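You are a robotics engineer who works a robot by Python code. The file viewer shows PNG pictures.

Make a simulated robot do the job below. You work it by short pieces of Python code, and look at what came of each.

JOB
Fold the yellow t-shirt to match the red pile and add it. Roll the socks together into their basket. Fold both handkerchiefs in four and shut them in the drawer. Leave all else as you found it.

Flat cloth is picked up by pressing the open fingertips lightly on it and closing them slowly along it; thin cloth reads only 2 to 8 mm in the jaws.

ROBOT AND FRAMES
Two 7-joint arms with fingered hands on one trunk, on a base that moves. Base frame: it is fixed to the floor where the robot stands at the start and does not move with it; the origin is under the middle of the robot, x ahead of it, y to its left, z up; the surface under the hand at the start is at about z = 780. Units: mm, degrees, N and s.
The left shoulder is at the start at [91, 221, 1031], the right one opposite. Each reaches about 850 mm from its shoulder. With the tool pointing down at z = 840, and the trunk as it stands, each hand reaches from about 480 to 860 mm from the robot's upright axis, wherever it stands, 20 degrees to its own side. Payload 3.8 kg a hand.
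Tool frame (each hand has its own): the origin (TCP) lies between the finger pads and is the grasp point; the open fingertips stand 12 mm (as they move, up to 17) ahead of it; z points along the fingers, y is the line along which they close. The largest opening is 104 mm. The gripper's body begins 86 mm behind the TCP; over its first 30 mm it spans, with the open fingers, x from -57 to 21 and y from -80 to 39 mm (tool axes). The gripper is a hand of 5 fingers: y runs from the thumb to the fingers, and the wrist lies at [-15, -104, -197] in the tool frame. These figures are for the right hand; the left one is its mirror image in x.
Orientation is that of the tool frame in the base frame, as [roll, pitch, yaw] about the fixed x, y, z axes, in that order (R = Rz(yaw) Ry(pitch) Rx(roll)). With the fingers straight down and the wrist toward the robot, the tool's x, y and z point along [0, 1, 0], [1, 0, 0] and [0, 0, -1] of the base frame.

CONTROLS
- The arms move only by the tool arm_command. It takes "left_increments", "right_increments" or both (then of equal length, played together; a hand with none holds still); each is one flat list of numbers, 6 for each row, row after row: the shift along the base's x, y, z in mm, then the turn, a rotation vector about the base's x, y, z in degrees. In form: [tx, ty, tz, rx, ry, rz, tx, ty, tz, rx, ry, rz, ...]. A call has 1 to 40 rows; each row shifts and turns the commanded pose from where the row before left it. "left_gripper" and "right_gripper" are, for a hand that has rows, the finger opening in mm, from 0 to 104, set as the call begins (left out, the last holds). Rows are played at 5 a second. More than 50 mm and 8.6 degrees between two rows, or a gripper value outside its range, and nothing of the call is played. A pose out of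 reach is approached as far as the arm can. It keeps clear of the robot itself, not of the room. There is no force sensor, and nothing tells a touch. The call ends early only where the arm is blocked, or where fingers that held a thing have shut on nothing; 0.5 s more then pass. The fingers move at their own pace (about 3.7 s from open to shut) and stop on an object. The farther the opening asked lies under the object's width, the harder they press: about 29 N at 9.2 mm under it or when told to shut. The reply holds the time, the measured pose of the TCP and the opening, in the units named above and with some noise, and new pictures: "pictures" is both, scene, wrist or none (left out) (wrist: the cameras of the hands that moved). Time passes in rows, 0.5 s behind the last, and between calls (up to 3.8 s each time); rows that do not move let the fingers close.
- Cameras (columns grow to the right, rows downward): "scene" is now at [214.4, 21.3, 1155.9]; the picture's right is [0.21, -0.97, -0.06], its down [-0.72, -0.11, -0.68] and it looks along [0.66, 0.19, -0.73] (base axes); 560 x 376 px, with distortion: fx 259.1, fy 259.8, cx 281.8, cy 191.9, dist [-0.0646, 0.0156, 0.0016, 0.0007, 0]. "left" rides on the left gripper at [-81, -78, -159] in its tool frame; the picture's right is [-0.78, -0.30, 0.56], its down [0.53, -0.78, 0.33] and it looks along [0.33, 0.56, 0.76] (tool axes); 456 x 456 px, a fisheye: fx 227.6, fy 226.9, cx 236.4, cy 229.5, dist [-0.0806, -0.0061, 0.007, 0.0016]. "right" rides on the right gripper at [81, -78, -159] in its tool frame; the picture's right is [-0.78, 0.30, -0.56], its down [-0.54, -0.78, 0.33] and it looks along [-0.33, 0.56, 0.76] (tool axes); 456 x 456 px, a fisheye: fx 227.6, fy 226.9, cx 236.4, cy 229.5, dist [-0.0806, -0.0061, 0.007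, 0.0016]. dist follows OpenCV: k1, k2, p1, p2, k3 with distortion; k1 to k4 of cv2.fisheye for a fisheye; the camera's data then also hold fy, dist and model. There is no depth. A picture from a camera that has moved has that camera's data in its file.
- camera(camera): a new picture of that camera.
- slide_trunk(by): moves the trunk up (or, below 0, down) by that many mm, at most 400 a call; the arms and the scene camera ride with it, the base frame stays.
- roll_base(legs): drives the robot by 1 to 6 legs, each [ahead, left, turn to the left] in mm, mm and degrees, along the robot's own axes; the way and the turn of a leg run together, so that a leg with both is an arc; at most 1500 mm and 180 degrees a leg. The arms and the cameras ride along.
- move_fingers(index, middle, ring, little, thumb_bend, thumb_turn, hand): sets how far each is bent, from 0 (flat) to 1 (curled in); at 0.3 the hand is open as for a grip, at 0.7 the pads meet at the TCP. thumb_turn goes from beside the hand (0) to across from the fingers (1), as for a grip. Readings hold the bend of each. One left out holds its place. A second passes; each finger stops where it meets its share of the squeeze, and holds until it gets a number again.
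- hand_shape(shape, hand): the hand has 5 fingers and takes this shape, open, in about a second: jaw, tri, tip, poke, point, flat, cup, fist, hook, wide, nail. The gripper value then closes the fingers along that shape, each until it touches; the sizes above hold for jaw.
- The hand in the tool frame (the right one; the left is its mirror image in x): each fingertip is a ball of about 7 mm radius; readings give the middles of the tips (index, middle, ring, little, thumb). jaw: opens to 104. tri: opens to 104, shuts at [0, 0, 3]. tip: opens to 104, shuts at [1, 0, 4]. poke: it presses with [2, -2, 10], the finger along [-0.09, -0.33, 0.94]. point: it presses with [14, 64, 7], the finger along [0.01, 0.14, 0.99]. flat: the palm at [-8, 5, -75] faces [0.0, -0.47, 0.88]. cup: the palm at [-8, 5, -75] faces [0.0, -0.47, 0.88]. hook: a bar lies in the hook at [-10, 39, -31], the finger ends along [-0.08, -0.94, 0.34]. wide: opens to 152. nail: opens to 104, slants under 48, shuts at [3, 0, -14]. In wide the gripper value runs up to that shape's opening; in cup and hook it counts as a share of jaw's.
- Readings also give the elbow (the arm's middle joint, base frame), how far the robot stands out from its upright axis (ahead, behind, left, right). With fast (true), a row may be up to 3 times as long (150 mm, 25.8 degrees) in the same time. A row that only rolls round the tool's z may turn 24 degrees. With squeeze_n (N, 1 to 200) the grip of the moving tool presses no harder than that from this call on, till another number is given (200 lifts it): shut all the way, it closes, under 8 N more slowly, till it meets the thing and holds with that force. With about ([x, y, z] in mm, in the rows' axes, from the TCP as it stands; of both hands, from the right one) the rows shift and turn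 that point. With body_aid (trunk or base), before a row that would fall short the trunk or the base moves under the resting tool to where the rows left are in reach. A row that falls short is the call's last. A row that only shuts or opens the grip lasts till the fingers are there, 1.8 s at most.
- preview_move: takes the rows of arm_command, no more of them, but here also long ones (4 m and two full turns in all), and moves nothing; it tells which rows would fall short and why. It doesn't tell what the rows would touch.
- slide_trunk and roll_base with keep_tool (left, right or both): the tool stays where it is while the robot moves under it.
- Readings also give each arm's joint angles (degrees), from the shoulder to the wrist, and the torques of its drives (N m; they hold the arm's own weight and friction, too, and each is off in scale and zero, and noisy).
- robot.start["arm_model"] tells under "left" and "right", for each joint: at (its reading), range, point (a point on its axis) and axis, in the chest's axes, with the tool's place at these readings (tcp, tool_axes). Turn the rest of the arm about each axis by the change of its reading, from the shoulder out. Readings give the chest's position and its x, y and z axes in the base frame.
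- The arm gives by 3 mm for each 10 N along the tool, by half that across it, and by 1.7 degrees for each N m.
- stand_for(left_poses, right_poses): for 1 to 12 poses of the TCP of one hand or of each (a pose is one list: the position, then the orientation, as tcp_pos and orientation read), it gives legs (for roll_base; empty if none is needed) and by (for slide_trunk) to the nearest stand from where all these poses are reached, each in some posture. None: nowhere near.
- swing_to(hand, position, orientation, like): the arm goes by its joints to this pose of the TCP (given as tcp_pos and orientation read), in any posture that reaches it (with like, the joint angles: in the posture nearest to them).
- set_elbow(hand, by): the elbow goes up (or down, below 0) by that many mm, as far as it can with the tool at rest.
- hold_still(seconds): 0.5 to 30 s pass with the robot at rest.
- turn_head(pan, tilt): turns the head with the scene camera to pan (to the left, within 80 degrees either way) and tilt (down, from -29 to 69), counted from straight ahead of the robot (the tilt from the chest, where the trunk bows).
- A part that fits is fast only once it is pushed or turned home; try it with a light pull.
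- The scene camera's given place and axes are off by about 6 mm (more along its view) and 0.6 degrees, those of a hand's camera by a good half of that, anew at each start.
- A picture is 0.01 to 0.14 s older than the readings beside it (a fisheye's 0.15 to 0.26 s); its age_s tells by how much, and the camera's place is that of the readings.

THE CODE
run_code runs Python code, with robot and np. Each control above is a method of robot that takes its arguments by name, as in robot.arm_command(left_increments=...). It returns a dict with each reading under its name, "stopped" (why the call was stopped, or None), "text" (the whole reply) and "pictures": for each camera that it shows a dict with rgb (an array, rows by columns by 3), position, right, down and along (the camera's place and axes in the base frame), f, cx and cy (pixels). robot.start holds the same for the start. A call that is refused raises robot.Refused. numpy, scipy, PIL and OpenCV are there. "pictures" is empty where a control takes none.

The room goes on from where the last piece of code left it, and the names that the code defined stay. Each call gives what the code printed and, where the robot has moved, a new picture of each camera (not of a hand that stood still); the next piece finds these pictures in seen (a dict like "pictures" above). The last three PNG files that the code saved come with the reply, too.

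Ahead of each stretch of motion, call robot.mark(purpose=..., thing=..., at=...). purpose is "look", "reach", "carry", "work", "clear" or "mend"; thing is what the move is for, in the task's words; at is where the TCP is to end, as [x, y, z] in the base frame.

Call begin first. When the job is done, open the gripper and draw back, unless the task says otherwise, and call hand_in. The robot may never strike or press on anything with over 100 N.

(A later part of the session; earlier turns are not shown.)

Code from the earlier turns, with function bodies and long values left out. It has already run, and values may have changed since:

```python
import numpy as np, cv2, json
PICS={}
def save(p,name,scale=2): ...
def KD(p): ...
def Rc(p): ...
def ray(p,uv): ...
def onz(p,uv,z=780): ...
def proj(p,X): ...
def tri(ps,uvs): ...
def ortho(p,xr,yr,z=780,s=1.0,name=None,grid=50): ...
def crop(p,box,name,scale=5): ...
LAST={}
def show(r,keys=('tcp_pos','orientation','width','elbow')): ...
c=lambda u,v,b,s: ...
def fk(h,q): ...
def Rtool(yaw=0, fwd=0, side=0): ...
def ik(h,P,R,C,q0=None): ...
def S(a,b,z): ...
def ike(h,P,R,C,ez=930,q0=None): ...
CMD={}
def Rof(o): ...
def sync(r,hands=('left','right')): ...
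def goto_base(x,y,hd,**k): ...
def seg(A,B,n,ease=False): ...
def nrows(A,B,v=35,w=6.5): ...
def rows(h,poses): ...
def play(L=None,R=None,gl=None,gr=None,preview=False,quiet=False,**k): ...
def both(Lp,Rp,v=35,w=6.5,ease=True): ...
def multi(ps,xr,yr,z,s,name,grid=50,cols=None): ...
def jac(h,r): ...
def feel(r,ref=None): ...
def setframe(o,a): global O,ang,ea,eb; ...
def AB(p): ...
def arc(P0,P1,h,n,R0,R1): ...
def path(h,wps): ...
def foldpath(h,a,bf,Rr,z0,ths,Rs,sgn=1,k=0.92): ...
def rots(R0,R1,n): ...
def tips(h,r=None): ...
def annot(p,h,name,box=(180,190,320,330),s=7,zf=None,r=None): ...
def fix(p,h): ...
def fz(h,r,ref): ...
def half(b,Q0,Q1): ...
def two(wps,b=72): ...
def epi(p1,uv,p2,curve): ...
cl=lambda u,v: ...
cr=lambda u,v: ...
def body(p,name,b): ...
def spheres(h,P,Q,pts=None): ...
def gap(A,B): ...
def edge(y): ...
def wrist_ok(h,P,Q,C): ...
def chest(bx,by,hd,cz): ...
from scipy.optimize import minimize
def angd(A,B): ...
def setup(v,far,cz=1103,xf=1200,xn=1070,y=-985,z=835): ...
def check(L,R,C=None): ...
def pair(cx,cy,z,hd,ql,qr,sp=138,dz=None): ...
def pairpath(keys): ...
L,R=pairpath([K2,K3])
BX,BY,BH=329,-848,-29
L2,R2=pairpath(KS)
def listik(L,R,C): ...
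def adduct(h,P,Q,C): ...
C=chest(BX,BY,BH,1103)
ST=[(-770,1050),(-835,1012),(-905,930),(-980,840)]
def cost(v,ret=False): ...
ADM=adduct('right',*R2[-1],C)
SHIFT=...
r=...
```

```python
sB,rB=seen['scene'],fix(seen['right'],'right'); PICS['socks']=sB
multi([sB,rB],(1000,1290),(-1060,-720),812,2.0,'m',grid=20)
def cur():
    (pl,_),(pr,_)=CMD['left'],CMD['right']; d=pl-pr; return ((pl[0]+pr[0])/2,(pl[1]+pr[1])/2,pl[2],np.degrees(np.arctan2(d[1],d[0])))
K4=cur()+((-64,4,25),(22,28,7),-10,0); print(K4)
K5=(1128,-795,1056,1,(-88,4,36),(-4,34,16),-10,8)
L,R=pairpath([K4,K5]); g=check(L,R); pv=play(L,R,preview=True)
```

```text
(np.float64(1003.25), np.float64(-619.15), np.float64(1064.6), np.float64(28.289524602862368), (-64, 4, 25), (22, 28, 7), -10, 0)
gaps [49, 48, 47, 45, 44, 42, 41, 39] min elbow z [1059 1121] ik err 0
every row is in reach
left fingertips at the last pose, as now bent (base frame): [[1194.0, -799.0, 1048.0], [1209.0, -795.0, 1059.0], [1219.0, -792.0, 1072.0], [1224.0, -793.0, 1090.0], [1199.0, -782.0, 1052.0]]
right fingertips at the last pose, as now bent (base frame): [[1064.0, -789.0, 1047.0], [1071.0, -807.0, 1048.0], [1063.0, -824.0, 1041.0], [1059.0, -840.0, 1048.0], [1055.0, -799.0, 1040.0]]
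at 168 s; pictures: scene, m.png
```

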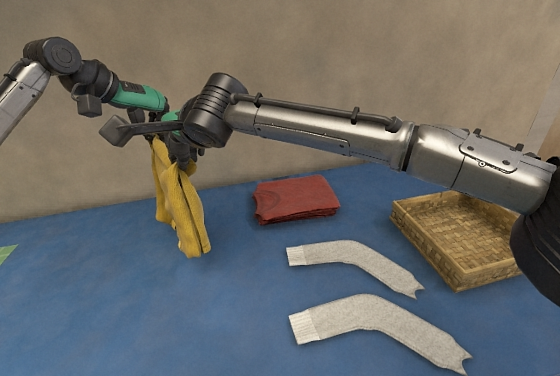

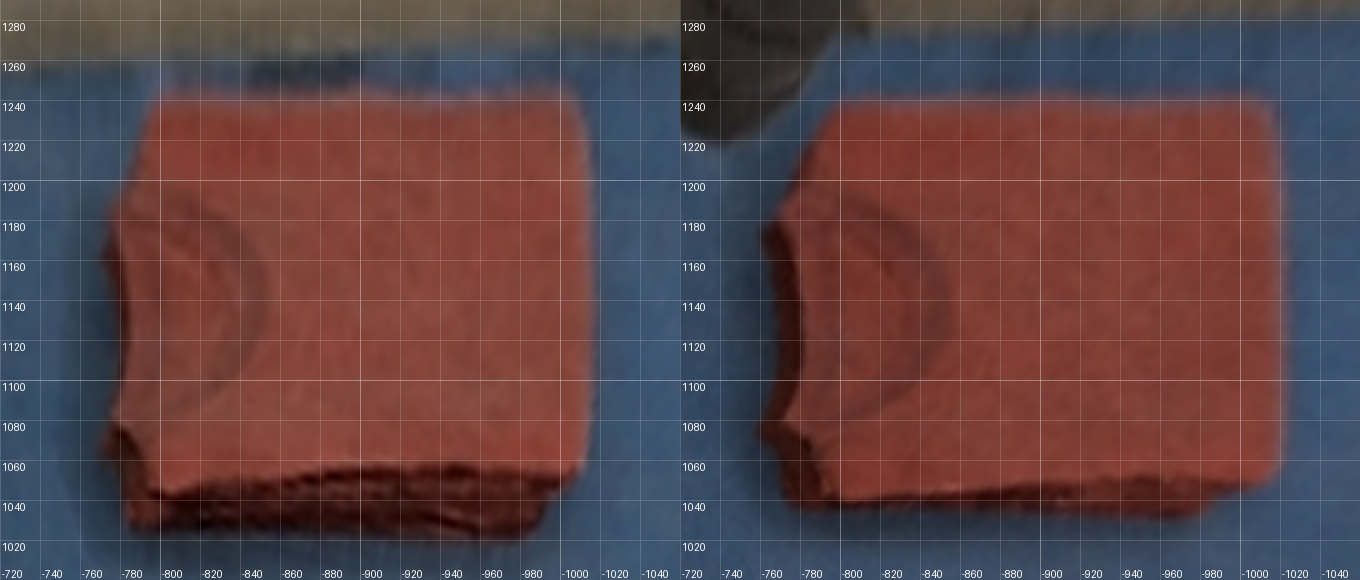

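```python
r=play(L,R,pictures='both')
sC,lC,rC=r['pictures']['scene'],fix(r['pictures']['left'],'left'),fix(r['pictures']['right'],'right')
crop(sC,(200,90,380,250),'a',6); crop(rC,(80,150,330,420),'c',4); crop(lC,(220,100,456,380),'c2',4)
```

```text
t 170.4 stopped: None
  left [1196.4, -793.4, 1055.1] [175.3, -35.8, 4.8] 0.0 [774.1, -617.1, 1141.0]
  right [1059.3, -796.6, 1046.1] [144.8, -13.0, 95.2] 0.0 [568.1, -995.0, 1118.1]
  base [325.2, -733.3, -28.4] chest [348.6, -749.0, 1102.7] [-178.0, 278.0]
at 171 s; pictures: scene, right, left, a.png, c.png, c2.png
```

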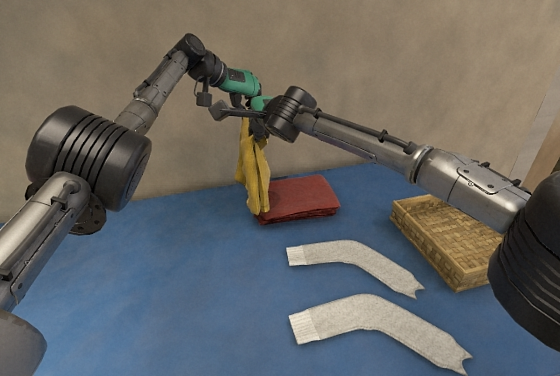

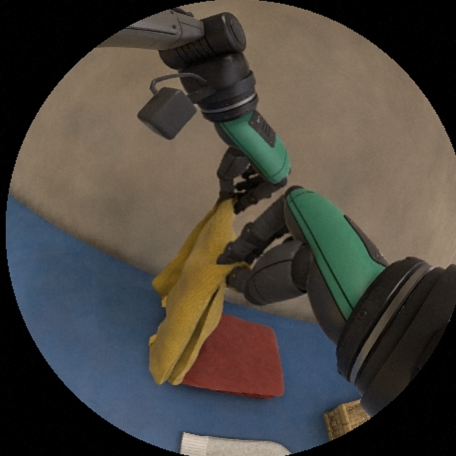

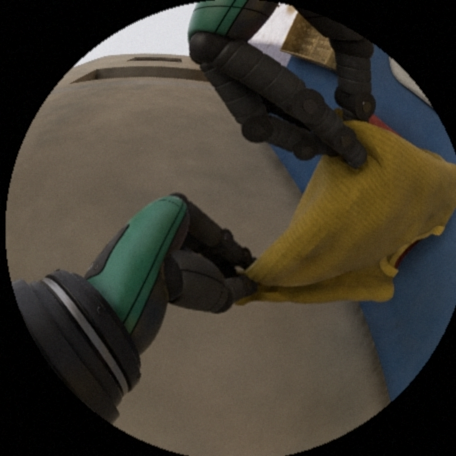

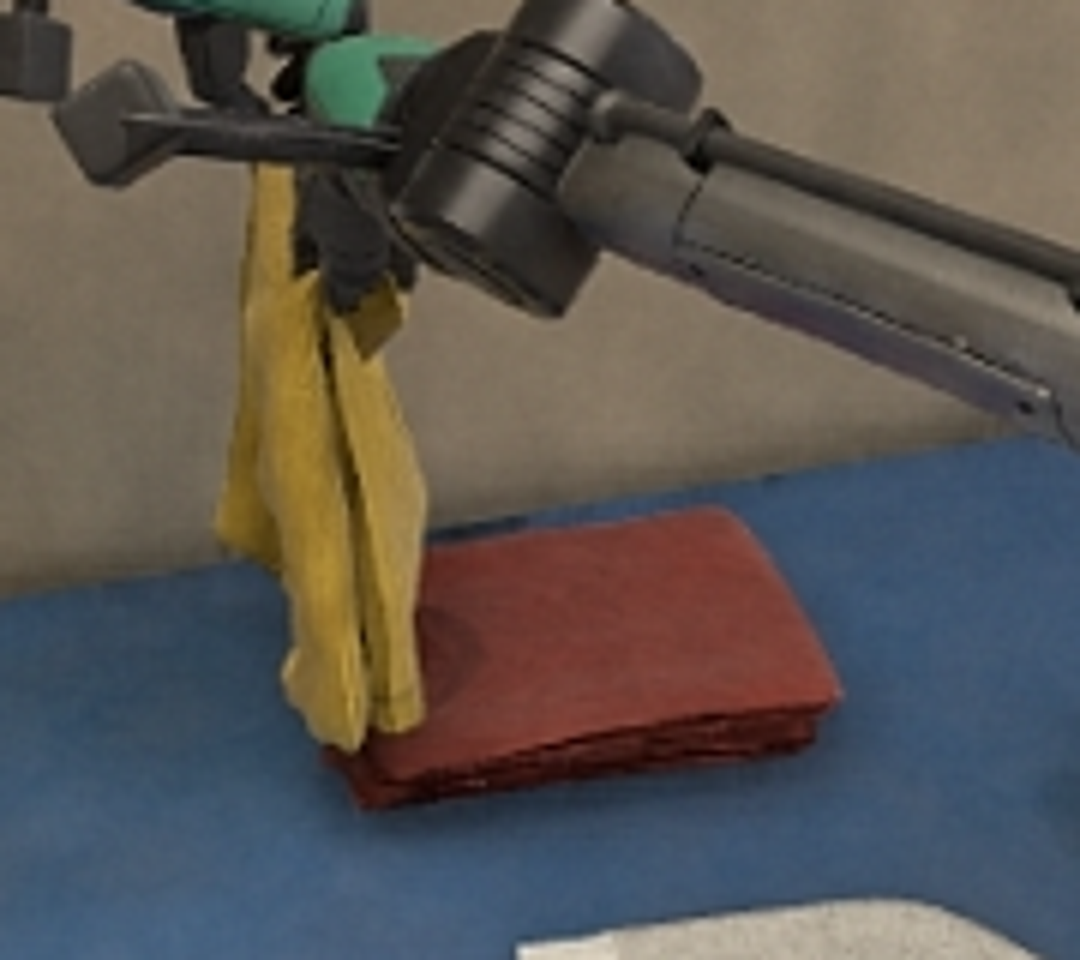

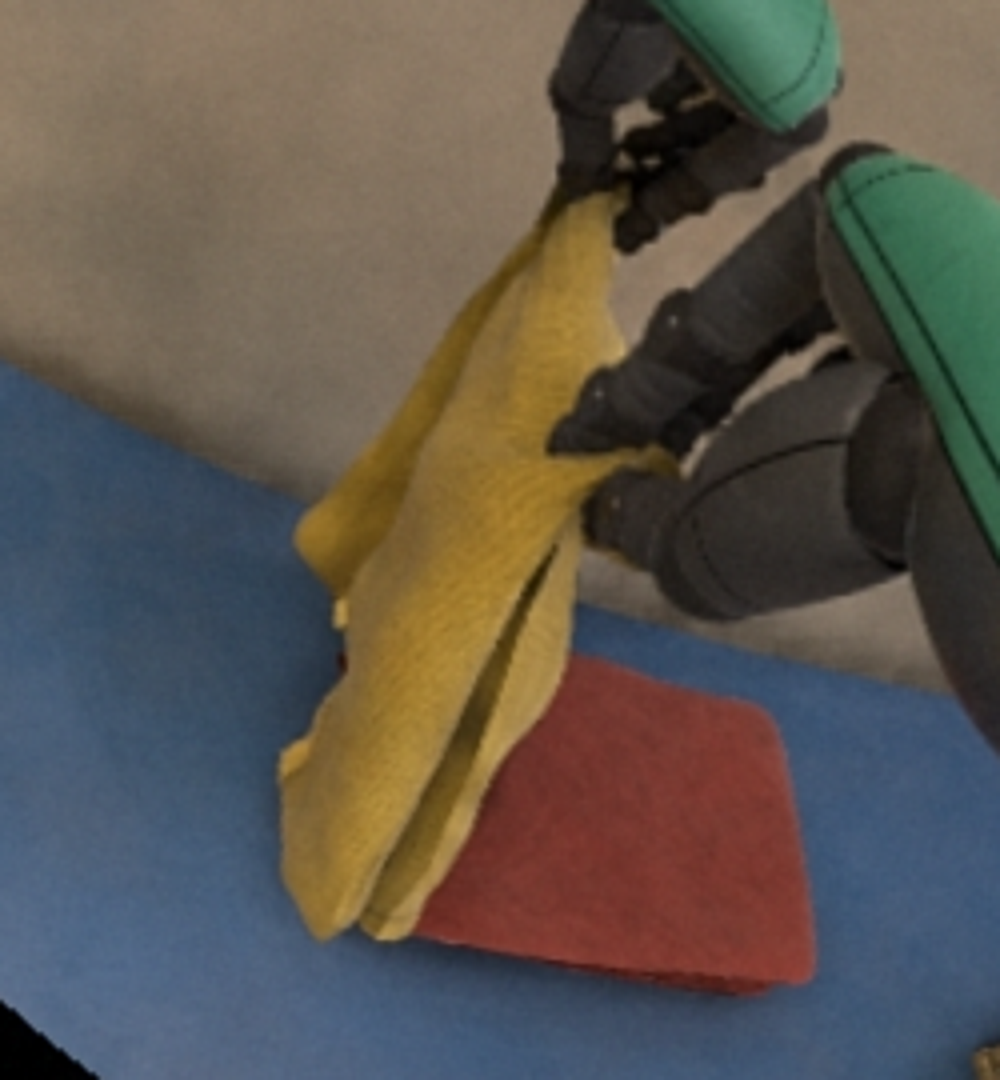

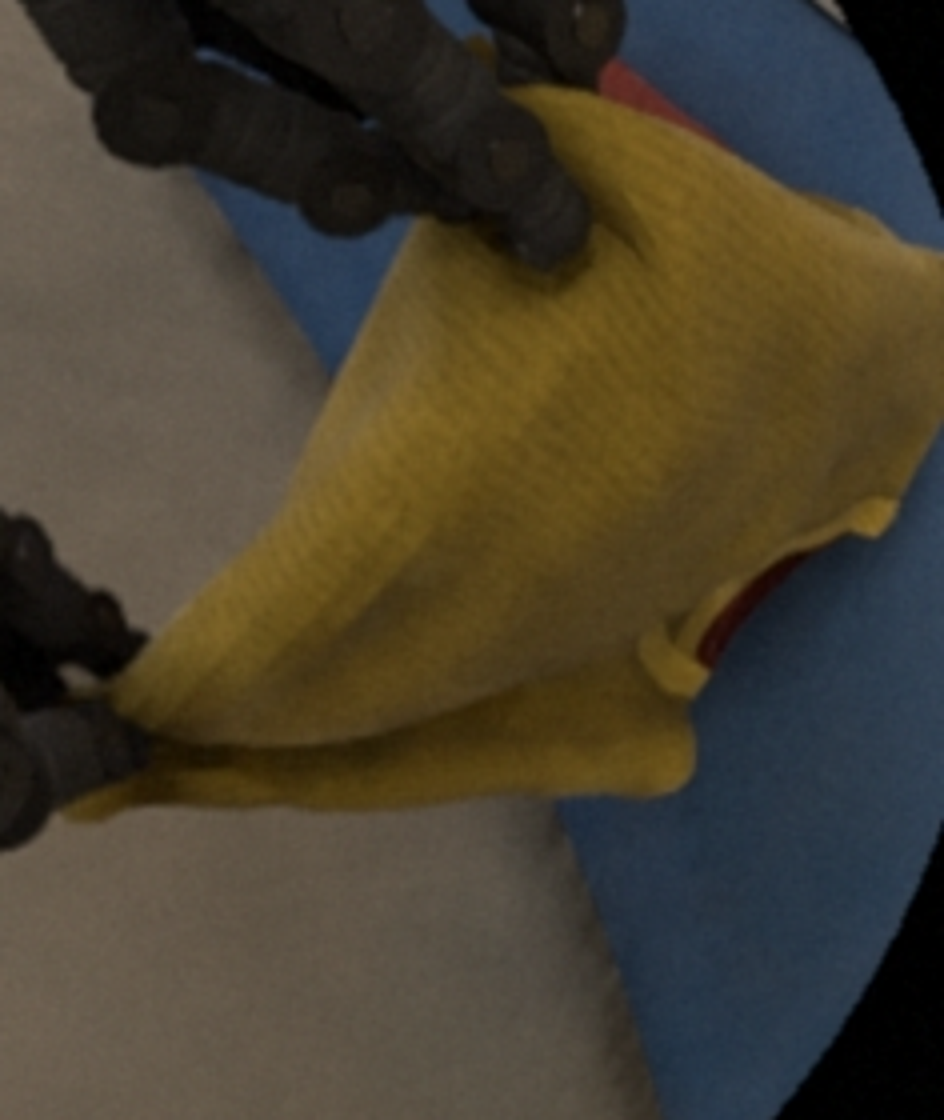

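```python
cs=lambda u,v:c(u,v,(200,90),6); cr=lambda u,v:c(u,v,(80,150),4); cl=lambda u,v:c(u,v,(220,100),4)
print('shoulder near',tri([sC,rC],[cs(350,750),cr(325,938)]))
print('hem near',tri([sC,rC],[cs(400,730),cr(390,938)]))
print('shoulder far',tri([sC,rC,lC],[cs(218,535),cr(297,540),cl(685,785)]),tri([rC,lC],[cr(297,540),cl(685,785)]))
print('tip near',tri([rC,lC],[cr(282,770),cl(890,525)]),'tip far',tri([rC,lC],[cr(337,622),cl(695,692)]))
print('pile corner',tri([sC,rC],[cs(840,695),cr(812,978)]))
```

```text
shoulder near (array([1010.44754646, -784.1072169 ,  856.8941292 ]), [0.4, 0.4])
hem near (array([1019.05395415, -805.55218346,  856.74329319]), [0.5, 0.5])
shoulder far (array([1185.01273677, -729.49071601,  868.4618142 ]), [3.3, 1.4, 2.6]) (array([1181.68994877, -727.88943998,  872.75613327]), [1.0, 1.0])
tip near (array([1081.31437234, -753.95204676,  846.43704949]), [1.1, 1.1]) tip far (array([1187.36727146, -757.83813987,  826.83909273]), [0.2, 0.2])
pile corner (array([ 1050.54346165, -1008.40431641,   816.02051327]), [0.3, 0.3])
at 171 s; pictures: none, as the robot has not moved
```

```python
K6=(1129,-812,1034,1,(-88,4,36),(-4,33,16),-12,2)
K7=(1130,-850,1014,1,(-87,5,38),(-5,30,14),-12,3)
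K8=(1130,-880,986,0,(-87,5,39),(-4,32,16),-10,3)
L,R=pairpath([K5,K6,K7,K8]); g=check(L,R); pv=play(L,R,preview=True)
for by in(-733,-800,-865): listik(L[-1:],R[-1:],chest(331,by,-28.4,1103))
if 'every row' in pv['text']:
    r=play(L,R,pictures='both'); crop(r['pictures']['scene'],(200,90,380,250),'a',6); crop(r['pictures']['right'],(60,150,330,420),'c',4)
```

```text
gaps [39, 39, 37, 35, 33, 33, 32, 32] min elbow z [1115 1085] ik err 2
every row is in reach
left fingertips at the last pose, as now bent (base frame): [[1194.0, -885.0, 976.0], [1210.0, -881.0, 989.0], [1220.0, -878.0, 1003.0], [1224.0, -878.0, 1022.0], [1200.0, -870.0, 981.0]]
right fingertips at the last pose, as now bent (base frame): [[1065.0, -873.0, 976.0], [1073.0, -891.0, 977.0], [1065.0, -907.0, 971.0], [1061.0, -924.0, 978.0], [1057.0, -884.0, 970.0]]
[1199. -880.  986.] [ 95.  18. -38.  24.  65. -52. -79.] 0 -3 | [100.  -4. -91.  51.  47. -24.  59.] 0 30
[1199. -880.  986.] [ 87.  30. -35.  42.  67. -58. -76.] 0 15 | [ 99. -12. -90.  47.  40. -28.  66.] 0 24
[1199. -880.  986.] [ 83.  38. -32.  48.  71. -61. -79.] 0 26 | [ 99. -20. -90.  44.  35. -31.  72.] 7 11
t 173.9 stopped: None
  left [1195.9, -879.9, 984.7] [173.6, -38.8, 6.8] 0.0 [766.1, -664.0, 1113.8]
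  right [1060.8, -879.7, 976.8] [147.1, -13.5, 94.9] 0.0 [559.0, -1045.0, 1086.9]
  base [325.2, -733.3, -28.3] chest [348.2, -748.9, 1103.8] [-178.0, 278.0]
at 174 s; pictures: scene, right, left, a.png, c.png
```

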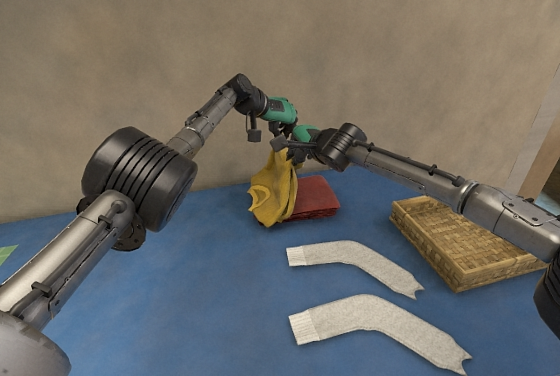

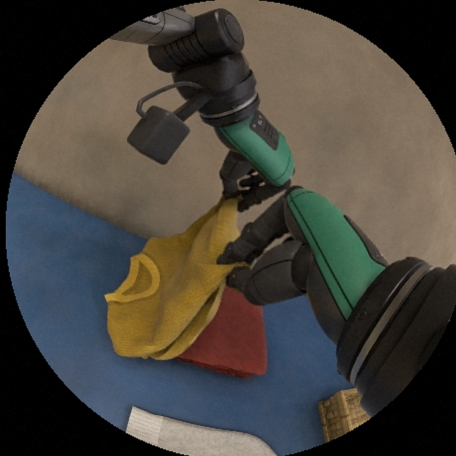

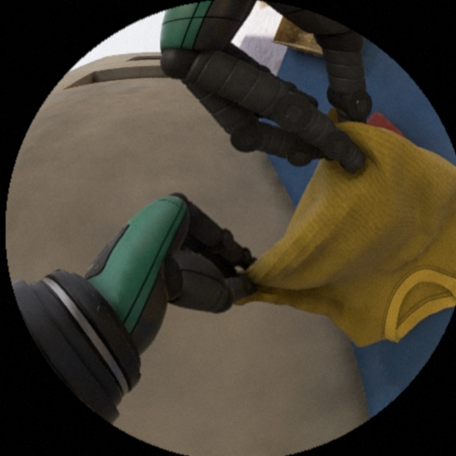

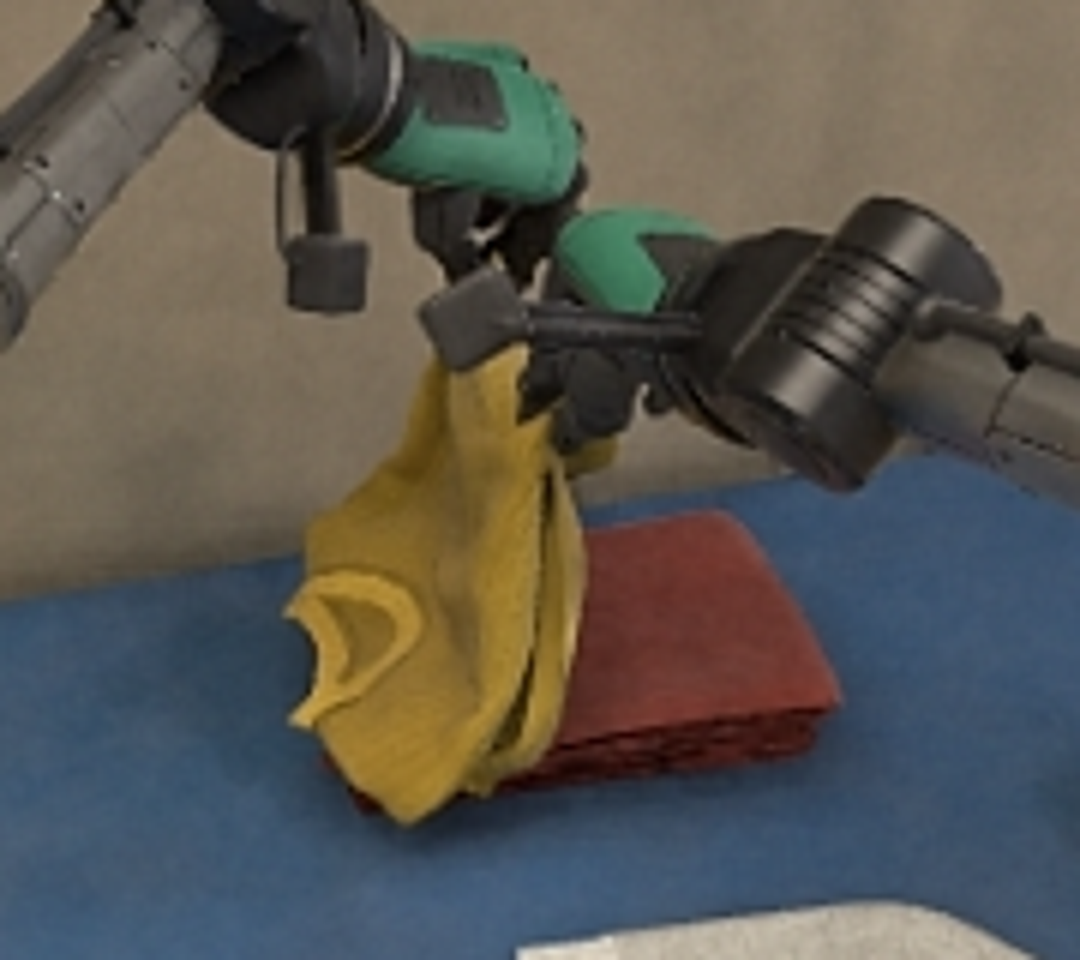

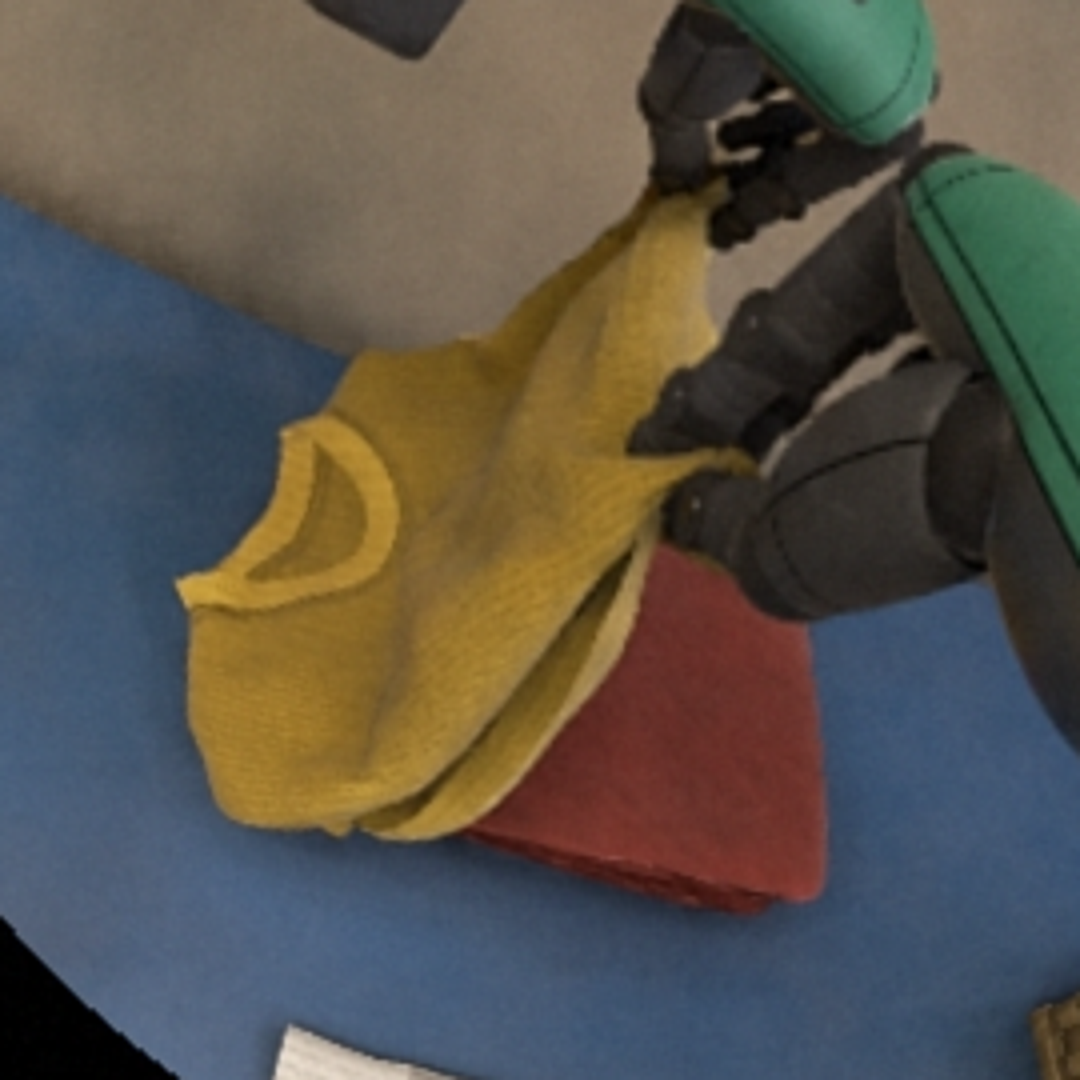

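```python
bx,by,bh=LAST['robot x, y, heading']
r=goto_base(331,-840,bh,keep_tool='both')
sD=r['pictures']['scene']; rD=fix(robot.camera(camera='right')['pictures']['right'],'right'); lD=fix(robot.camera(camera='left')['pictures']['left'],'left')
multi([sD,rD,lD],(980,1290),(-960,-720),828,2.0,'m',grid=20)
```

```text
t 174.8 stopped: None
  left [1196.2, -879.8, 984.5] [173.6, -38.8, 6.8] 0.0 [766.1, -664.0, 1113.8]
  right [1061.0, -880.1, 976.5] [147.2, -13.5, 94.7] 0.0 [559.0, -1045.0, 1086.9]
  base [325.2, -733.3, -28.4] chest [348.4, -749.1, 1103.8] [-179.0, 277.0]
at 175 s; pictures: scene, m.png
```

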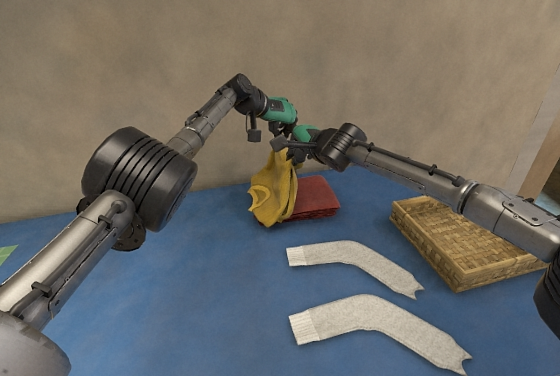

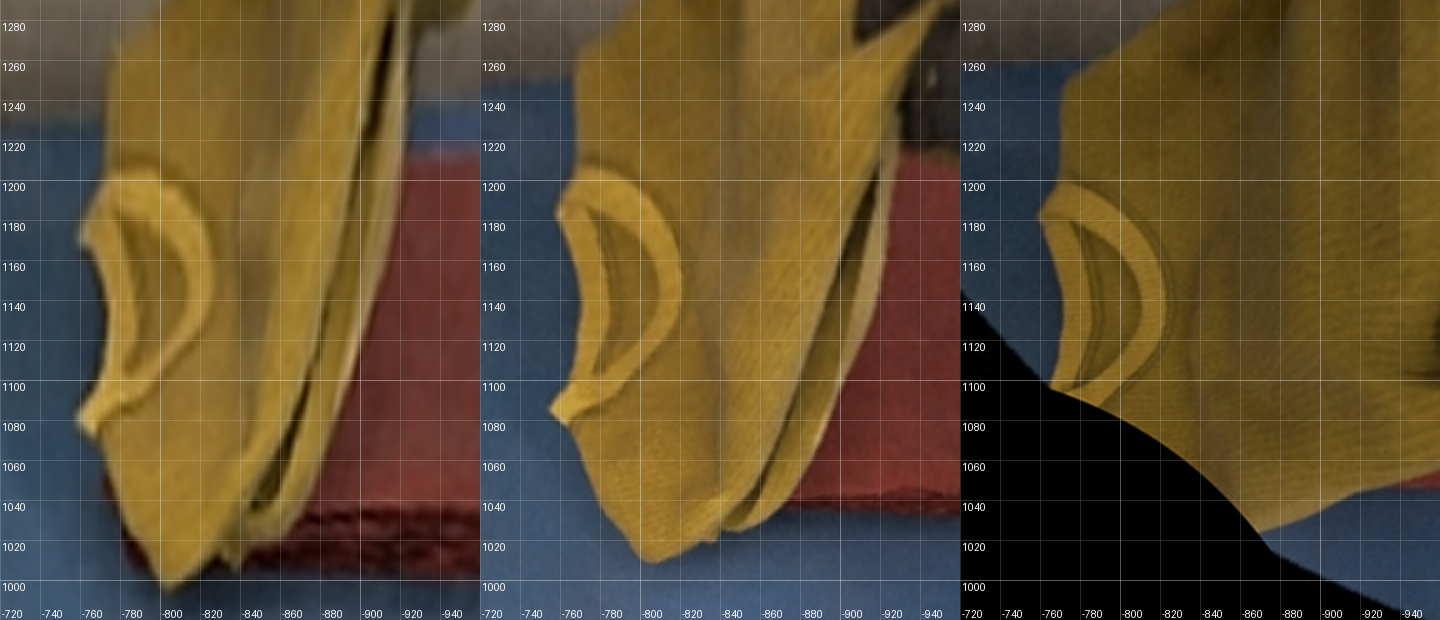

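```python
print(r['text'])
```

```text
time: 174.8
left_tcp_pos: [1196.2, -879.8, 984.5]
left_orientation: [173.6, -38.8, 6.8]
left_width: 0.0
left_shape: jaw
left_bend: [0.68, 0.71, 0.72, 0.72, 0.7, 1.0]
left_fingertips: [[-10.7, 3.6, 3.7], [11.7, 1.6, 5.5], [28.8, -0.4, 0.7], [41.5, 1.6, -12.5], [-1.4, -12.8, 3.9]]
left_joint angles: [100.4, 13.7, -35.2, 11.7, 66.2, -50.4, -86.8]
left_joint torques: [16.16, -0.24, 1.85, 4.97, 0.36, 0.69, 0.02]
left_elbow: [766.1, -664.0, 1113.8]
right_tcp_pos: [1061.0, -880.1, 976.5]
right_orientation: [147.2, -13.5, 94.7]
right_width: 0.0
right_shape: jaw
right_bend: [0.7, 0.68, 0.71, 0.71, 0.7, 1.0]
right_fingertips: [[7.3, 2.9, 4.2], [-11.2, 10.7, 2.8], [-28.2, 1.7, -0.9], [-41.9, 2.9, -12.8], [-5.7, -5.6, 1.9]]
right_joint angles: [99.8, -6.3, -90.2, 46.4, 51.6, -23.3, 54.1]
right_joint torques: [17.06, 0.35, 5.02, 0.86, -0.42, 0.97, -0.04]
right_elbow: [559.0, -1045.0, 1086.9]
trunk travel left (down, up): [-179.0, 277.0]
robot x, y, heading: [325.2, -733.3, -28.4]
stands out: [870.0, 360.0, 390.0, 330.0]
chest position: [348.4, -749.1, 1103.8]
chest axes: [[0.8622, -0.4652, -0.2006], [0.4749, 0.8801, -0.0001], [0.1766, -0.0952, 0.9797]]
head pan, tilt: [20.0, 22.0]
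cut short: leg 1
at 175 s; pictures: none, as the robot has not moved
```

```python
CMD['left']=(np.array([1197,-880,985.5]),Rtool(-87,5,39)); sync(LAST,['left','right'])
K8=cur()+((-87,5,39),(-4,32,16),-8,0)
K9=(1127,-886,948,0,(-86,7,42),(-5,30,14),-7,3)
L,R=pairpath([K8,K9]); g=check(L,R); pv=play(L,R,preview=True)
if 'every row' in pv['text']:
    r=play(L,R,quiet=True)
    r=goto_base(331,-790,LAST['robot x, y, heading'][2]); crop(r['pictures']['scene'],(180,90,360,250),'a',6)
    print(LAST['left_joint angles'])
```

```text
gaps [29, 27, 24] min elbow z [1050 1073] ik err 0
every row is in reach
left fingertips at the last pose, as now bent (base frame): [[1192.0, -891.0, 939.0], [1208.0, -887.0, 952.0], [1217.0, -883.0, 967.0], [1219.0, -883.0, 985.0], [1197.0, -875.0, 943.0]]
right fingertips at the last pose, as now bent (base frame): [[1062.0, -878.0, 940.0], [1069.0, -897.0, 942.0], [1061.0, -913.0, 936.0], [1056.0, -929.0, 944.0], [1054.0, -890.0, 935.0]]
t 177.9 stopped: None
  left [1203.2, -941.3, 948.4] [170.3, -41.8, 10.5] 0.0 [778.1, -687.9, 1050.0]
  right [1064.8, -941.2, 941.5] [149.2, -12.1, 92.2] 0.0 [566.0, -1098.2, 1072.9]
  base [327.6, -796.5, -28.2] chest [354.8, -804.4, 1104.0] [-179.0, 277.0]
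[87.1, 19.9, -36.1, 32.3, 63.1, -45.6, -76.8]
at 178 s; pictures: scene, right, left, a.png
```

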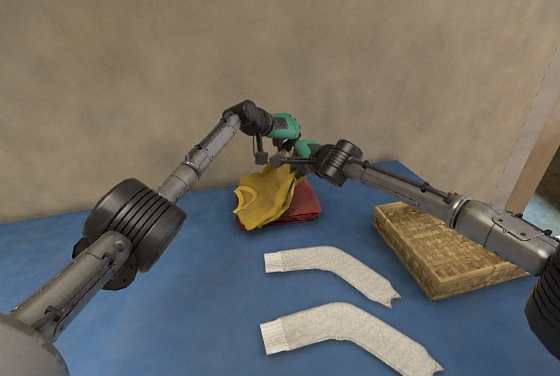

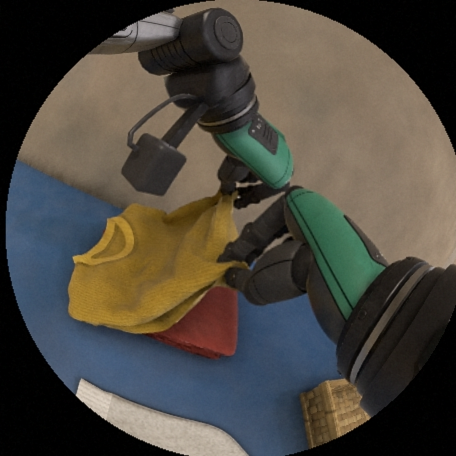

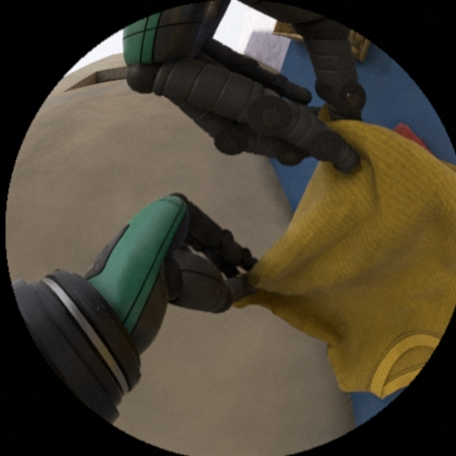

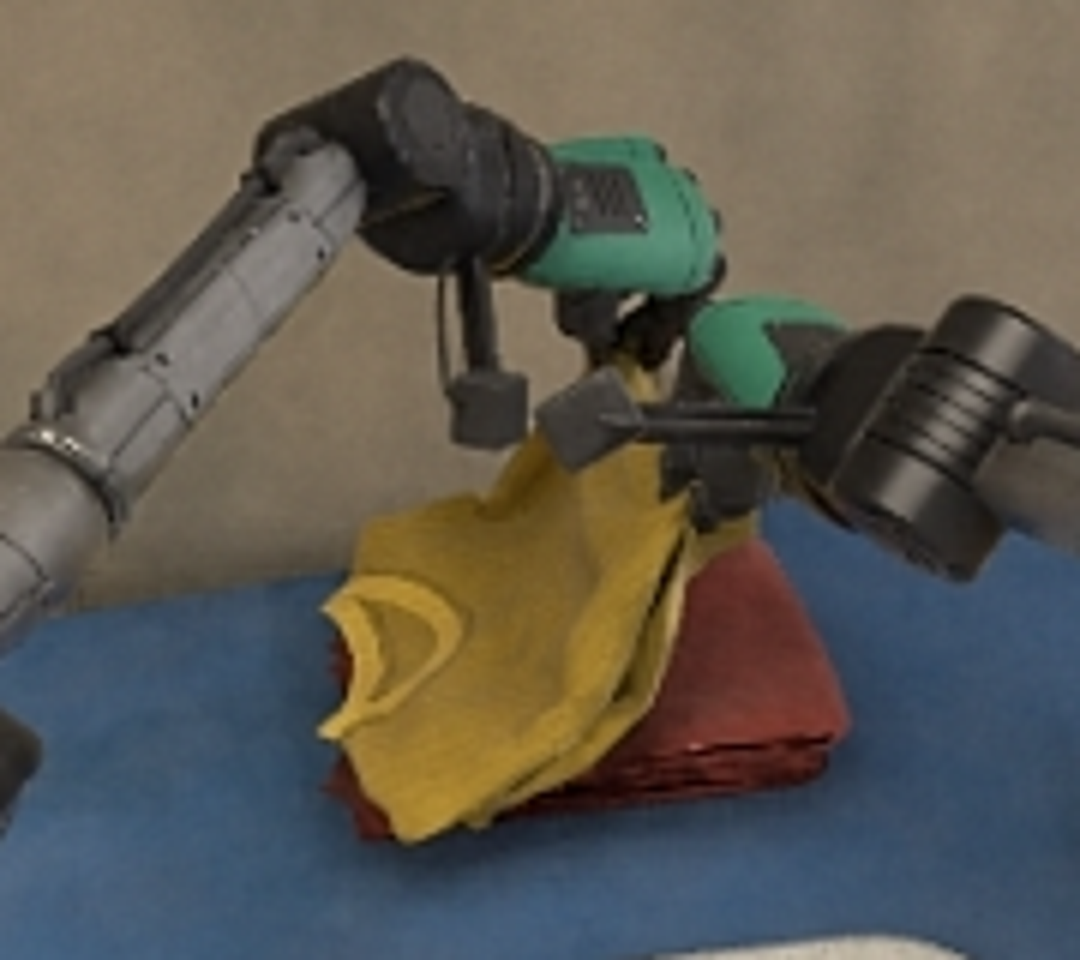

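```python
r=goto_base(333,-858,LAST['robot x, y, heading'][2],keep_tool='both'); print(r['text'].splitlines()[-1])
K9=cur()+((-86,7,42),(-5,30,14),-7,0); print(K9)
K10=(1132,-968,900,-2,(-86,6,41),(-6,29,13),-3,3)
K11=(1131,-986,848,-4,(-86,7,42),(-7,28,13),2,4)
L,R=pairpath([K9,K10,K11]); g=check(L,R); pv=play(L,R,preview=True); listik(L[-2:],R[-2:],(np.array(LAST['chest position']),np.array(LAST['chest axes']).T))
```

```text
t 179.7 stopped: None
  left [1202.0, -943.9, 948.2] [170.3, -41.9, 10.6] 0.0 [782.0, -690.1, 1019.0]
  right [1064.0, -944.0, 941.4] [149.2, -12.2, 92.2] 0.0 [576.9, -1129.1, 1069.1]
  base [331.7, -855.3, -28.3] chest [359.4, -868.5, 1104.2] [-179.0, 277.0]
head pan, tilt: [20.0, 22.0]
(np.float64(1133.0), np.float64(-943.95), np.float64(948.2), np.float64(0.041518673539443225), (-86, 7, 42), (-5, 30, 14), -7, 0)
gaps [24, 23, 22, 21, 19, 18, 17] min elbow z [1000 1028] ik err 0
every row is in reach
left fingertips at the last pose, as now bent (base frame): [[1195.0, -995.0, 839.0], [1211.0, -992.0, 851.0], [1221.0, -987.0, 866.0], [1223.0, -987.0, 885.0], [1201.0, -979.0, 843.0]]
right fingertips at the last pose, as now bent (base frame): [[1067.0, -973.0, 849.0], [1073.0, -992.0, 850.0], [1064.0, -1008.0, 845.0], [1059.0, -1024.0, 853.0], [1058.0, -984.0, 844.0]]
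[1200. -986.  861.] [ 77.  22. -34.  36.  66. -40. -81.] 0 8 | [ 89. -13. -92.  40.  30. -25.  70.] 0 13
[1200. -991.  848.] [ 76.  21. -34.  34.  66. -38. -83.] 0 5 | [ 87. -13. -92.  39.  29. -24.  70.] 0 11
at 180 s; pictures: scene
```

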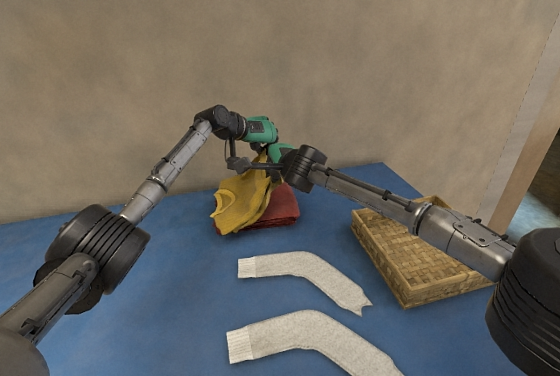

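```python
r=play(L,R,pictures='both'); crop(r['pictures']['scene'],(170,110,350,260),'a',6); crop(r['pictures']['right'],(20,140,320,400),'c',3)
multi([r['pictures']['scene'],fix(r['pictures']['right'],'right')],(980,1290),(-1060,-720),830,2.0,'m',grid=20)
```

```text
t 182.6 stopped: None
  left [1199.0, -989.8, 848.7] [170.5, -41.5, 10.3] 0.0 [771.0, -736.9, 998.0]
  right [1062.5, -980.7, 849.8] [151.5, -11.6, 89.3] 0.0 [569.9, -1125.0, 1025.0]
  base [331.7, -855.1, -28.3] chest [359.2, -867.5, 1104.0] [-179.0, 277.0]
at 183 s; pictures: scene, right, left, a.png, c.png, m.png
```

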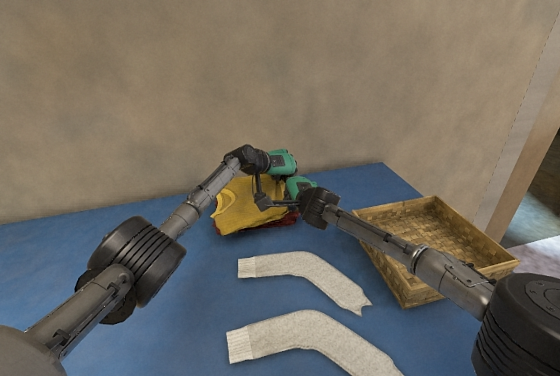

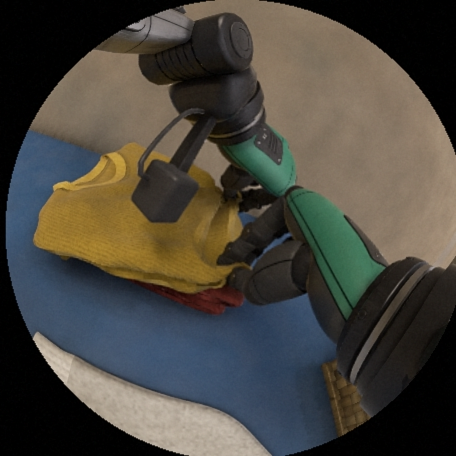

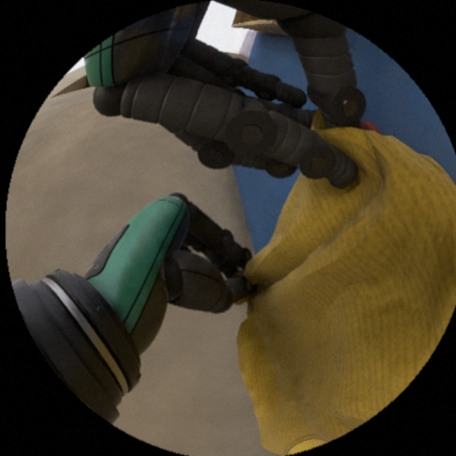

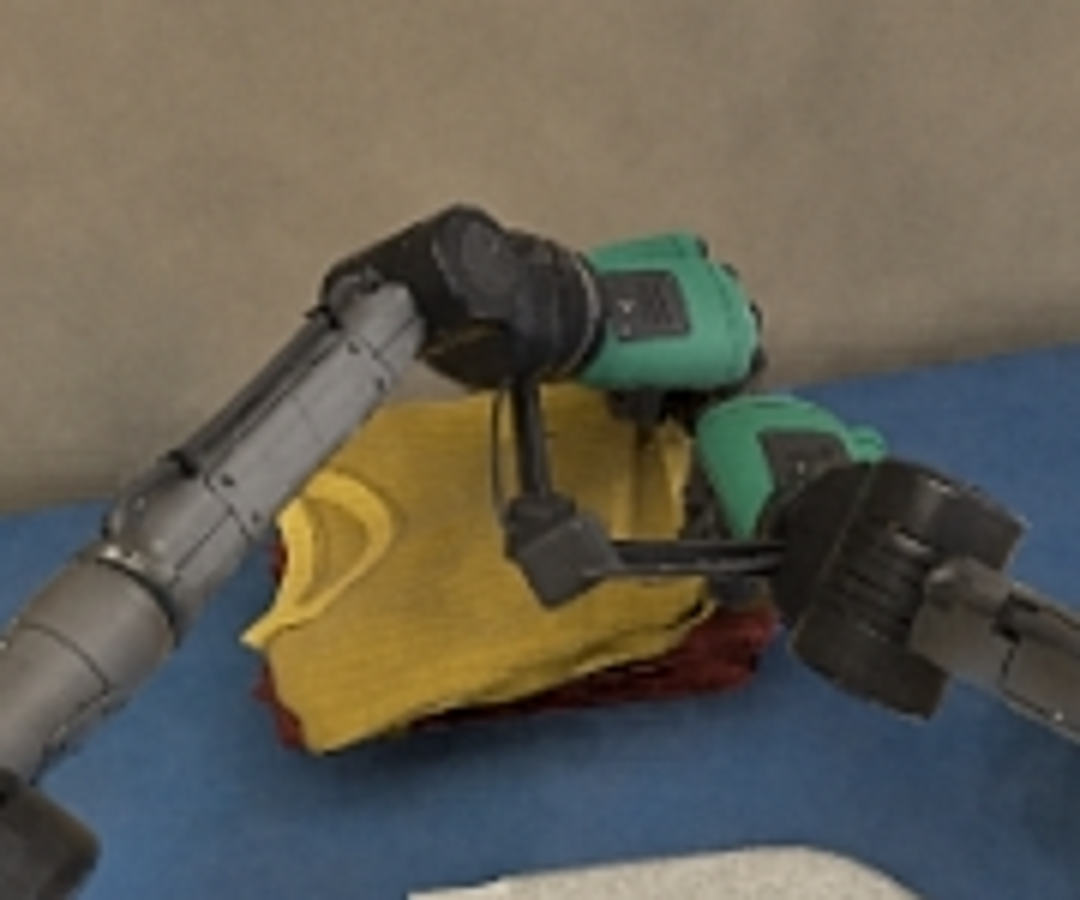

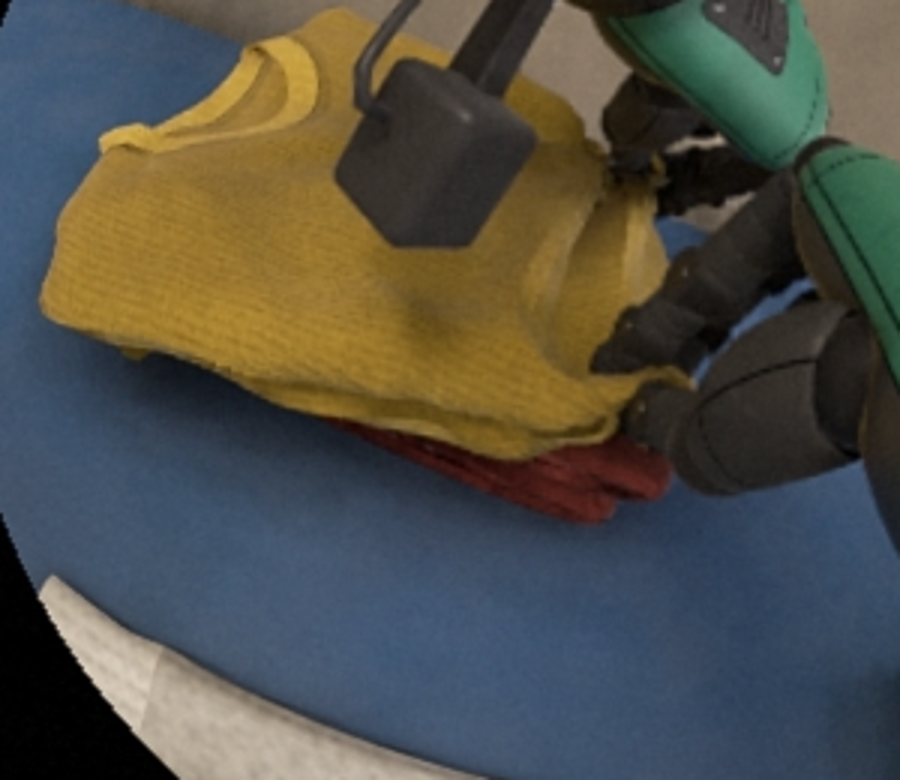

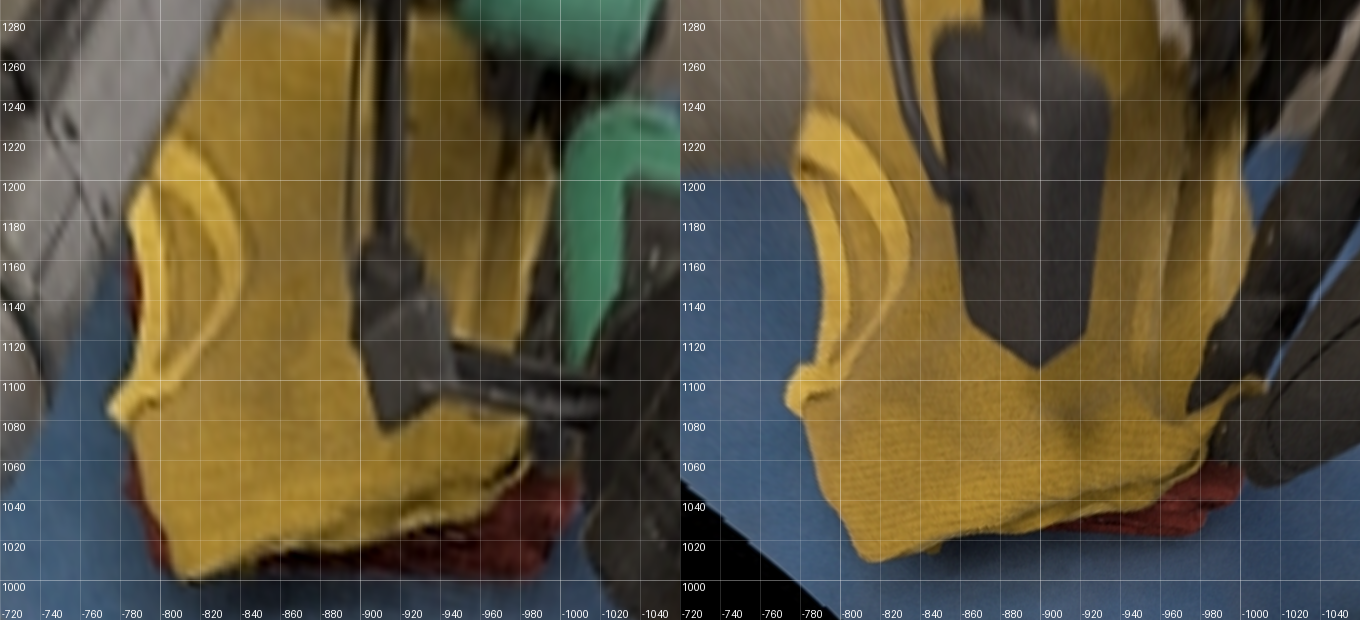

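```python
K12=(1129,-999,844,-4,(-85,8,43),(-7,27,13),2,3)
L,R=pairpath([K11,K12]); pv=play(L,R,preview=True)
if 'every row' in pv['text']:
    r=play(L,R,quiet=True)
    robot.mark(purpose='clear',thing='yellow t-shirt on the pile',at=[1000,-1030,930])
    QL,QR=CMD['left'][1],CMD['right'][1]; pl,pr=CMD['left'][0],CMD['right'][0]
    L=path('left',[(pl+[-1,-2,1],QL,4),(pl+[-8,-4,40],QL,3),(pl+[-70,70,110],Rtool(-70,10,30),4)])
    R=path('right',[(pr+[-3,0,1],QR,4),(pr+[-22,-6,36],QR,3),(pr+[-110,-70,100],Rtool(5,22,6),4)])
    g=check(L,R); pv=play(L,R,preview=True)
    if 'every row' in pv['text']:
        r=play(L,R,gl=28,gr=28,pictures='both'); crop(r['pictures']['scene'],(190,130,340,260),'a',7); crop(r['pictures']['right'],(60,60,320,320),'c',4); crop(r['pictures']['left'],(200,150,456,420),'c2',4)
```

```text
every row is in reach
left fingertips at the last pose, as now bent (base frame): [[1194.0, -1008.0, 835.0], [1209.0, -1004.0, 847.0], [1218.0, -999.0, 863.0], [1220.0, -999.0, 881.0], [1199.0, -992.0, 839.0]]
right fingertips at the last pose, as now bent (base frame): [[1065.0, -986.0, 845.0], [1071.0, -1005.0, 846.0], [1062.0, -1021.0, 841.0], [1057.0, -1037.0, 849.0], [1056.0, -998.0, 840.0]]
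gaps [15, 15, 15, 15, 18, 21, 23, 47, 72, 98, 123] min elbow z [ 984 1030] ik err 0
every row is in reach
left fingertips at the last pose, as now bent (base frame): [[1128.0, -939.0, 948.0], [1140.0, -930.0, 956.0], [1150.0, -923.0, 967.0], [1155.0, -920.0, 985.0], [1127.0, -922.0, 949.0]]
right fingertips at the last pose, as now bent (base frame): [[954.0, -1056.0, 944.0], [963.0, -1073.0, 946.0], [956.0, -1091.0, 944.0], [954.0, -1106.0, 954.0], [946.0, -1070.0, 941.0]]
t 187.9 stopped: None
  left [1128.1, -934.8, 953.8] [168.7, -29.4, 25.4] 28.7 [767.0, -642.0, 990.0]
  right [950.3, -1063.6, 945.5] [157.9, -5.6, 97.3] 28.1 [502.0, -1282.0, 1102.0]
  base [331.7, -855.1, -28.3] chest [359.6, -867.6, 1104.2] [-179.0, 277.0]
at 188 s; pictures: scene, right, left, a.png, c.png, c2.png
```

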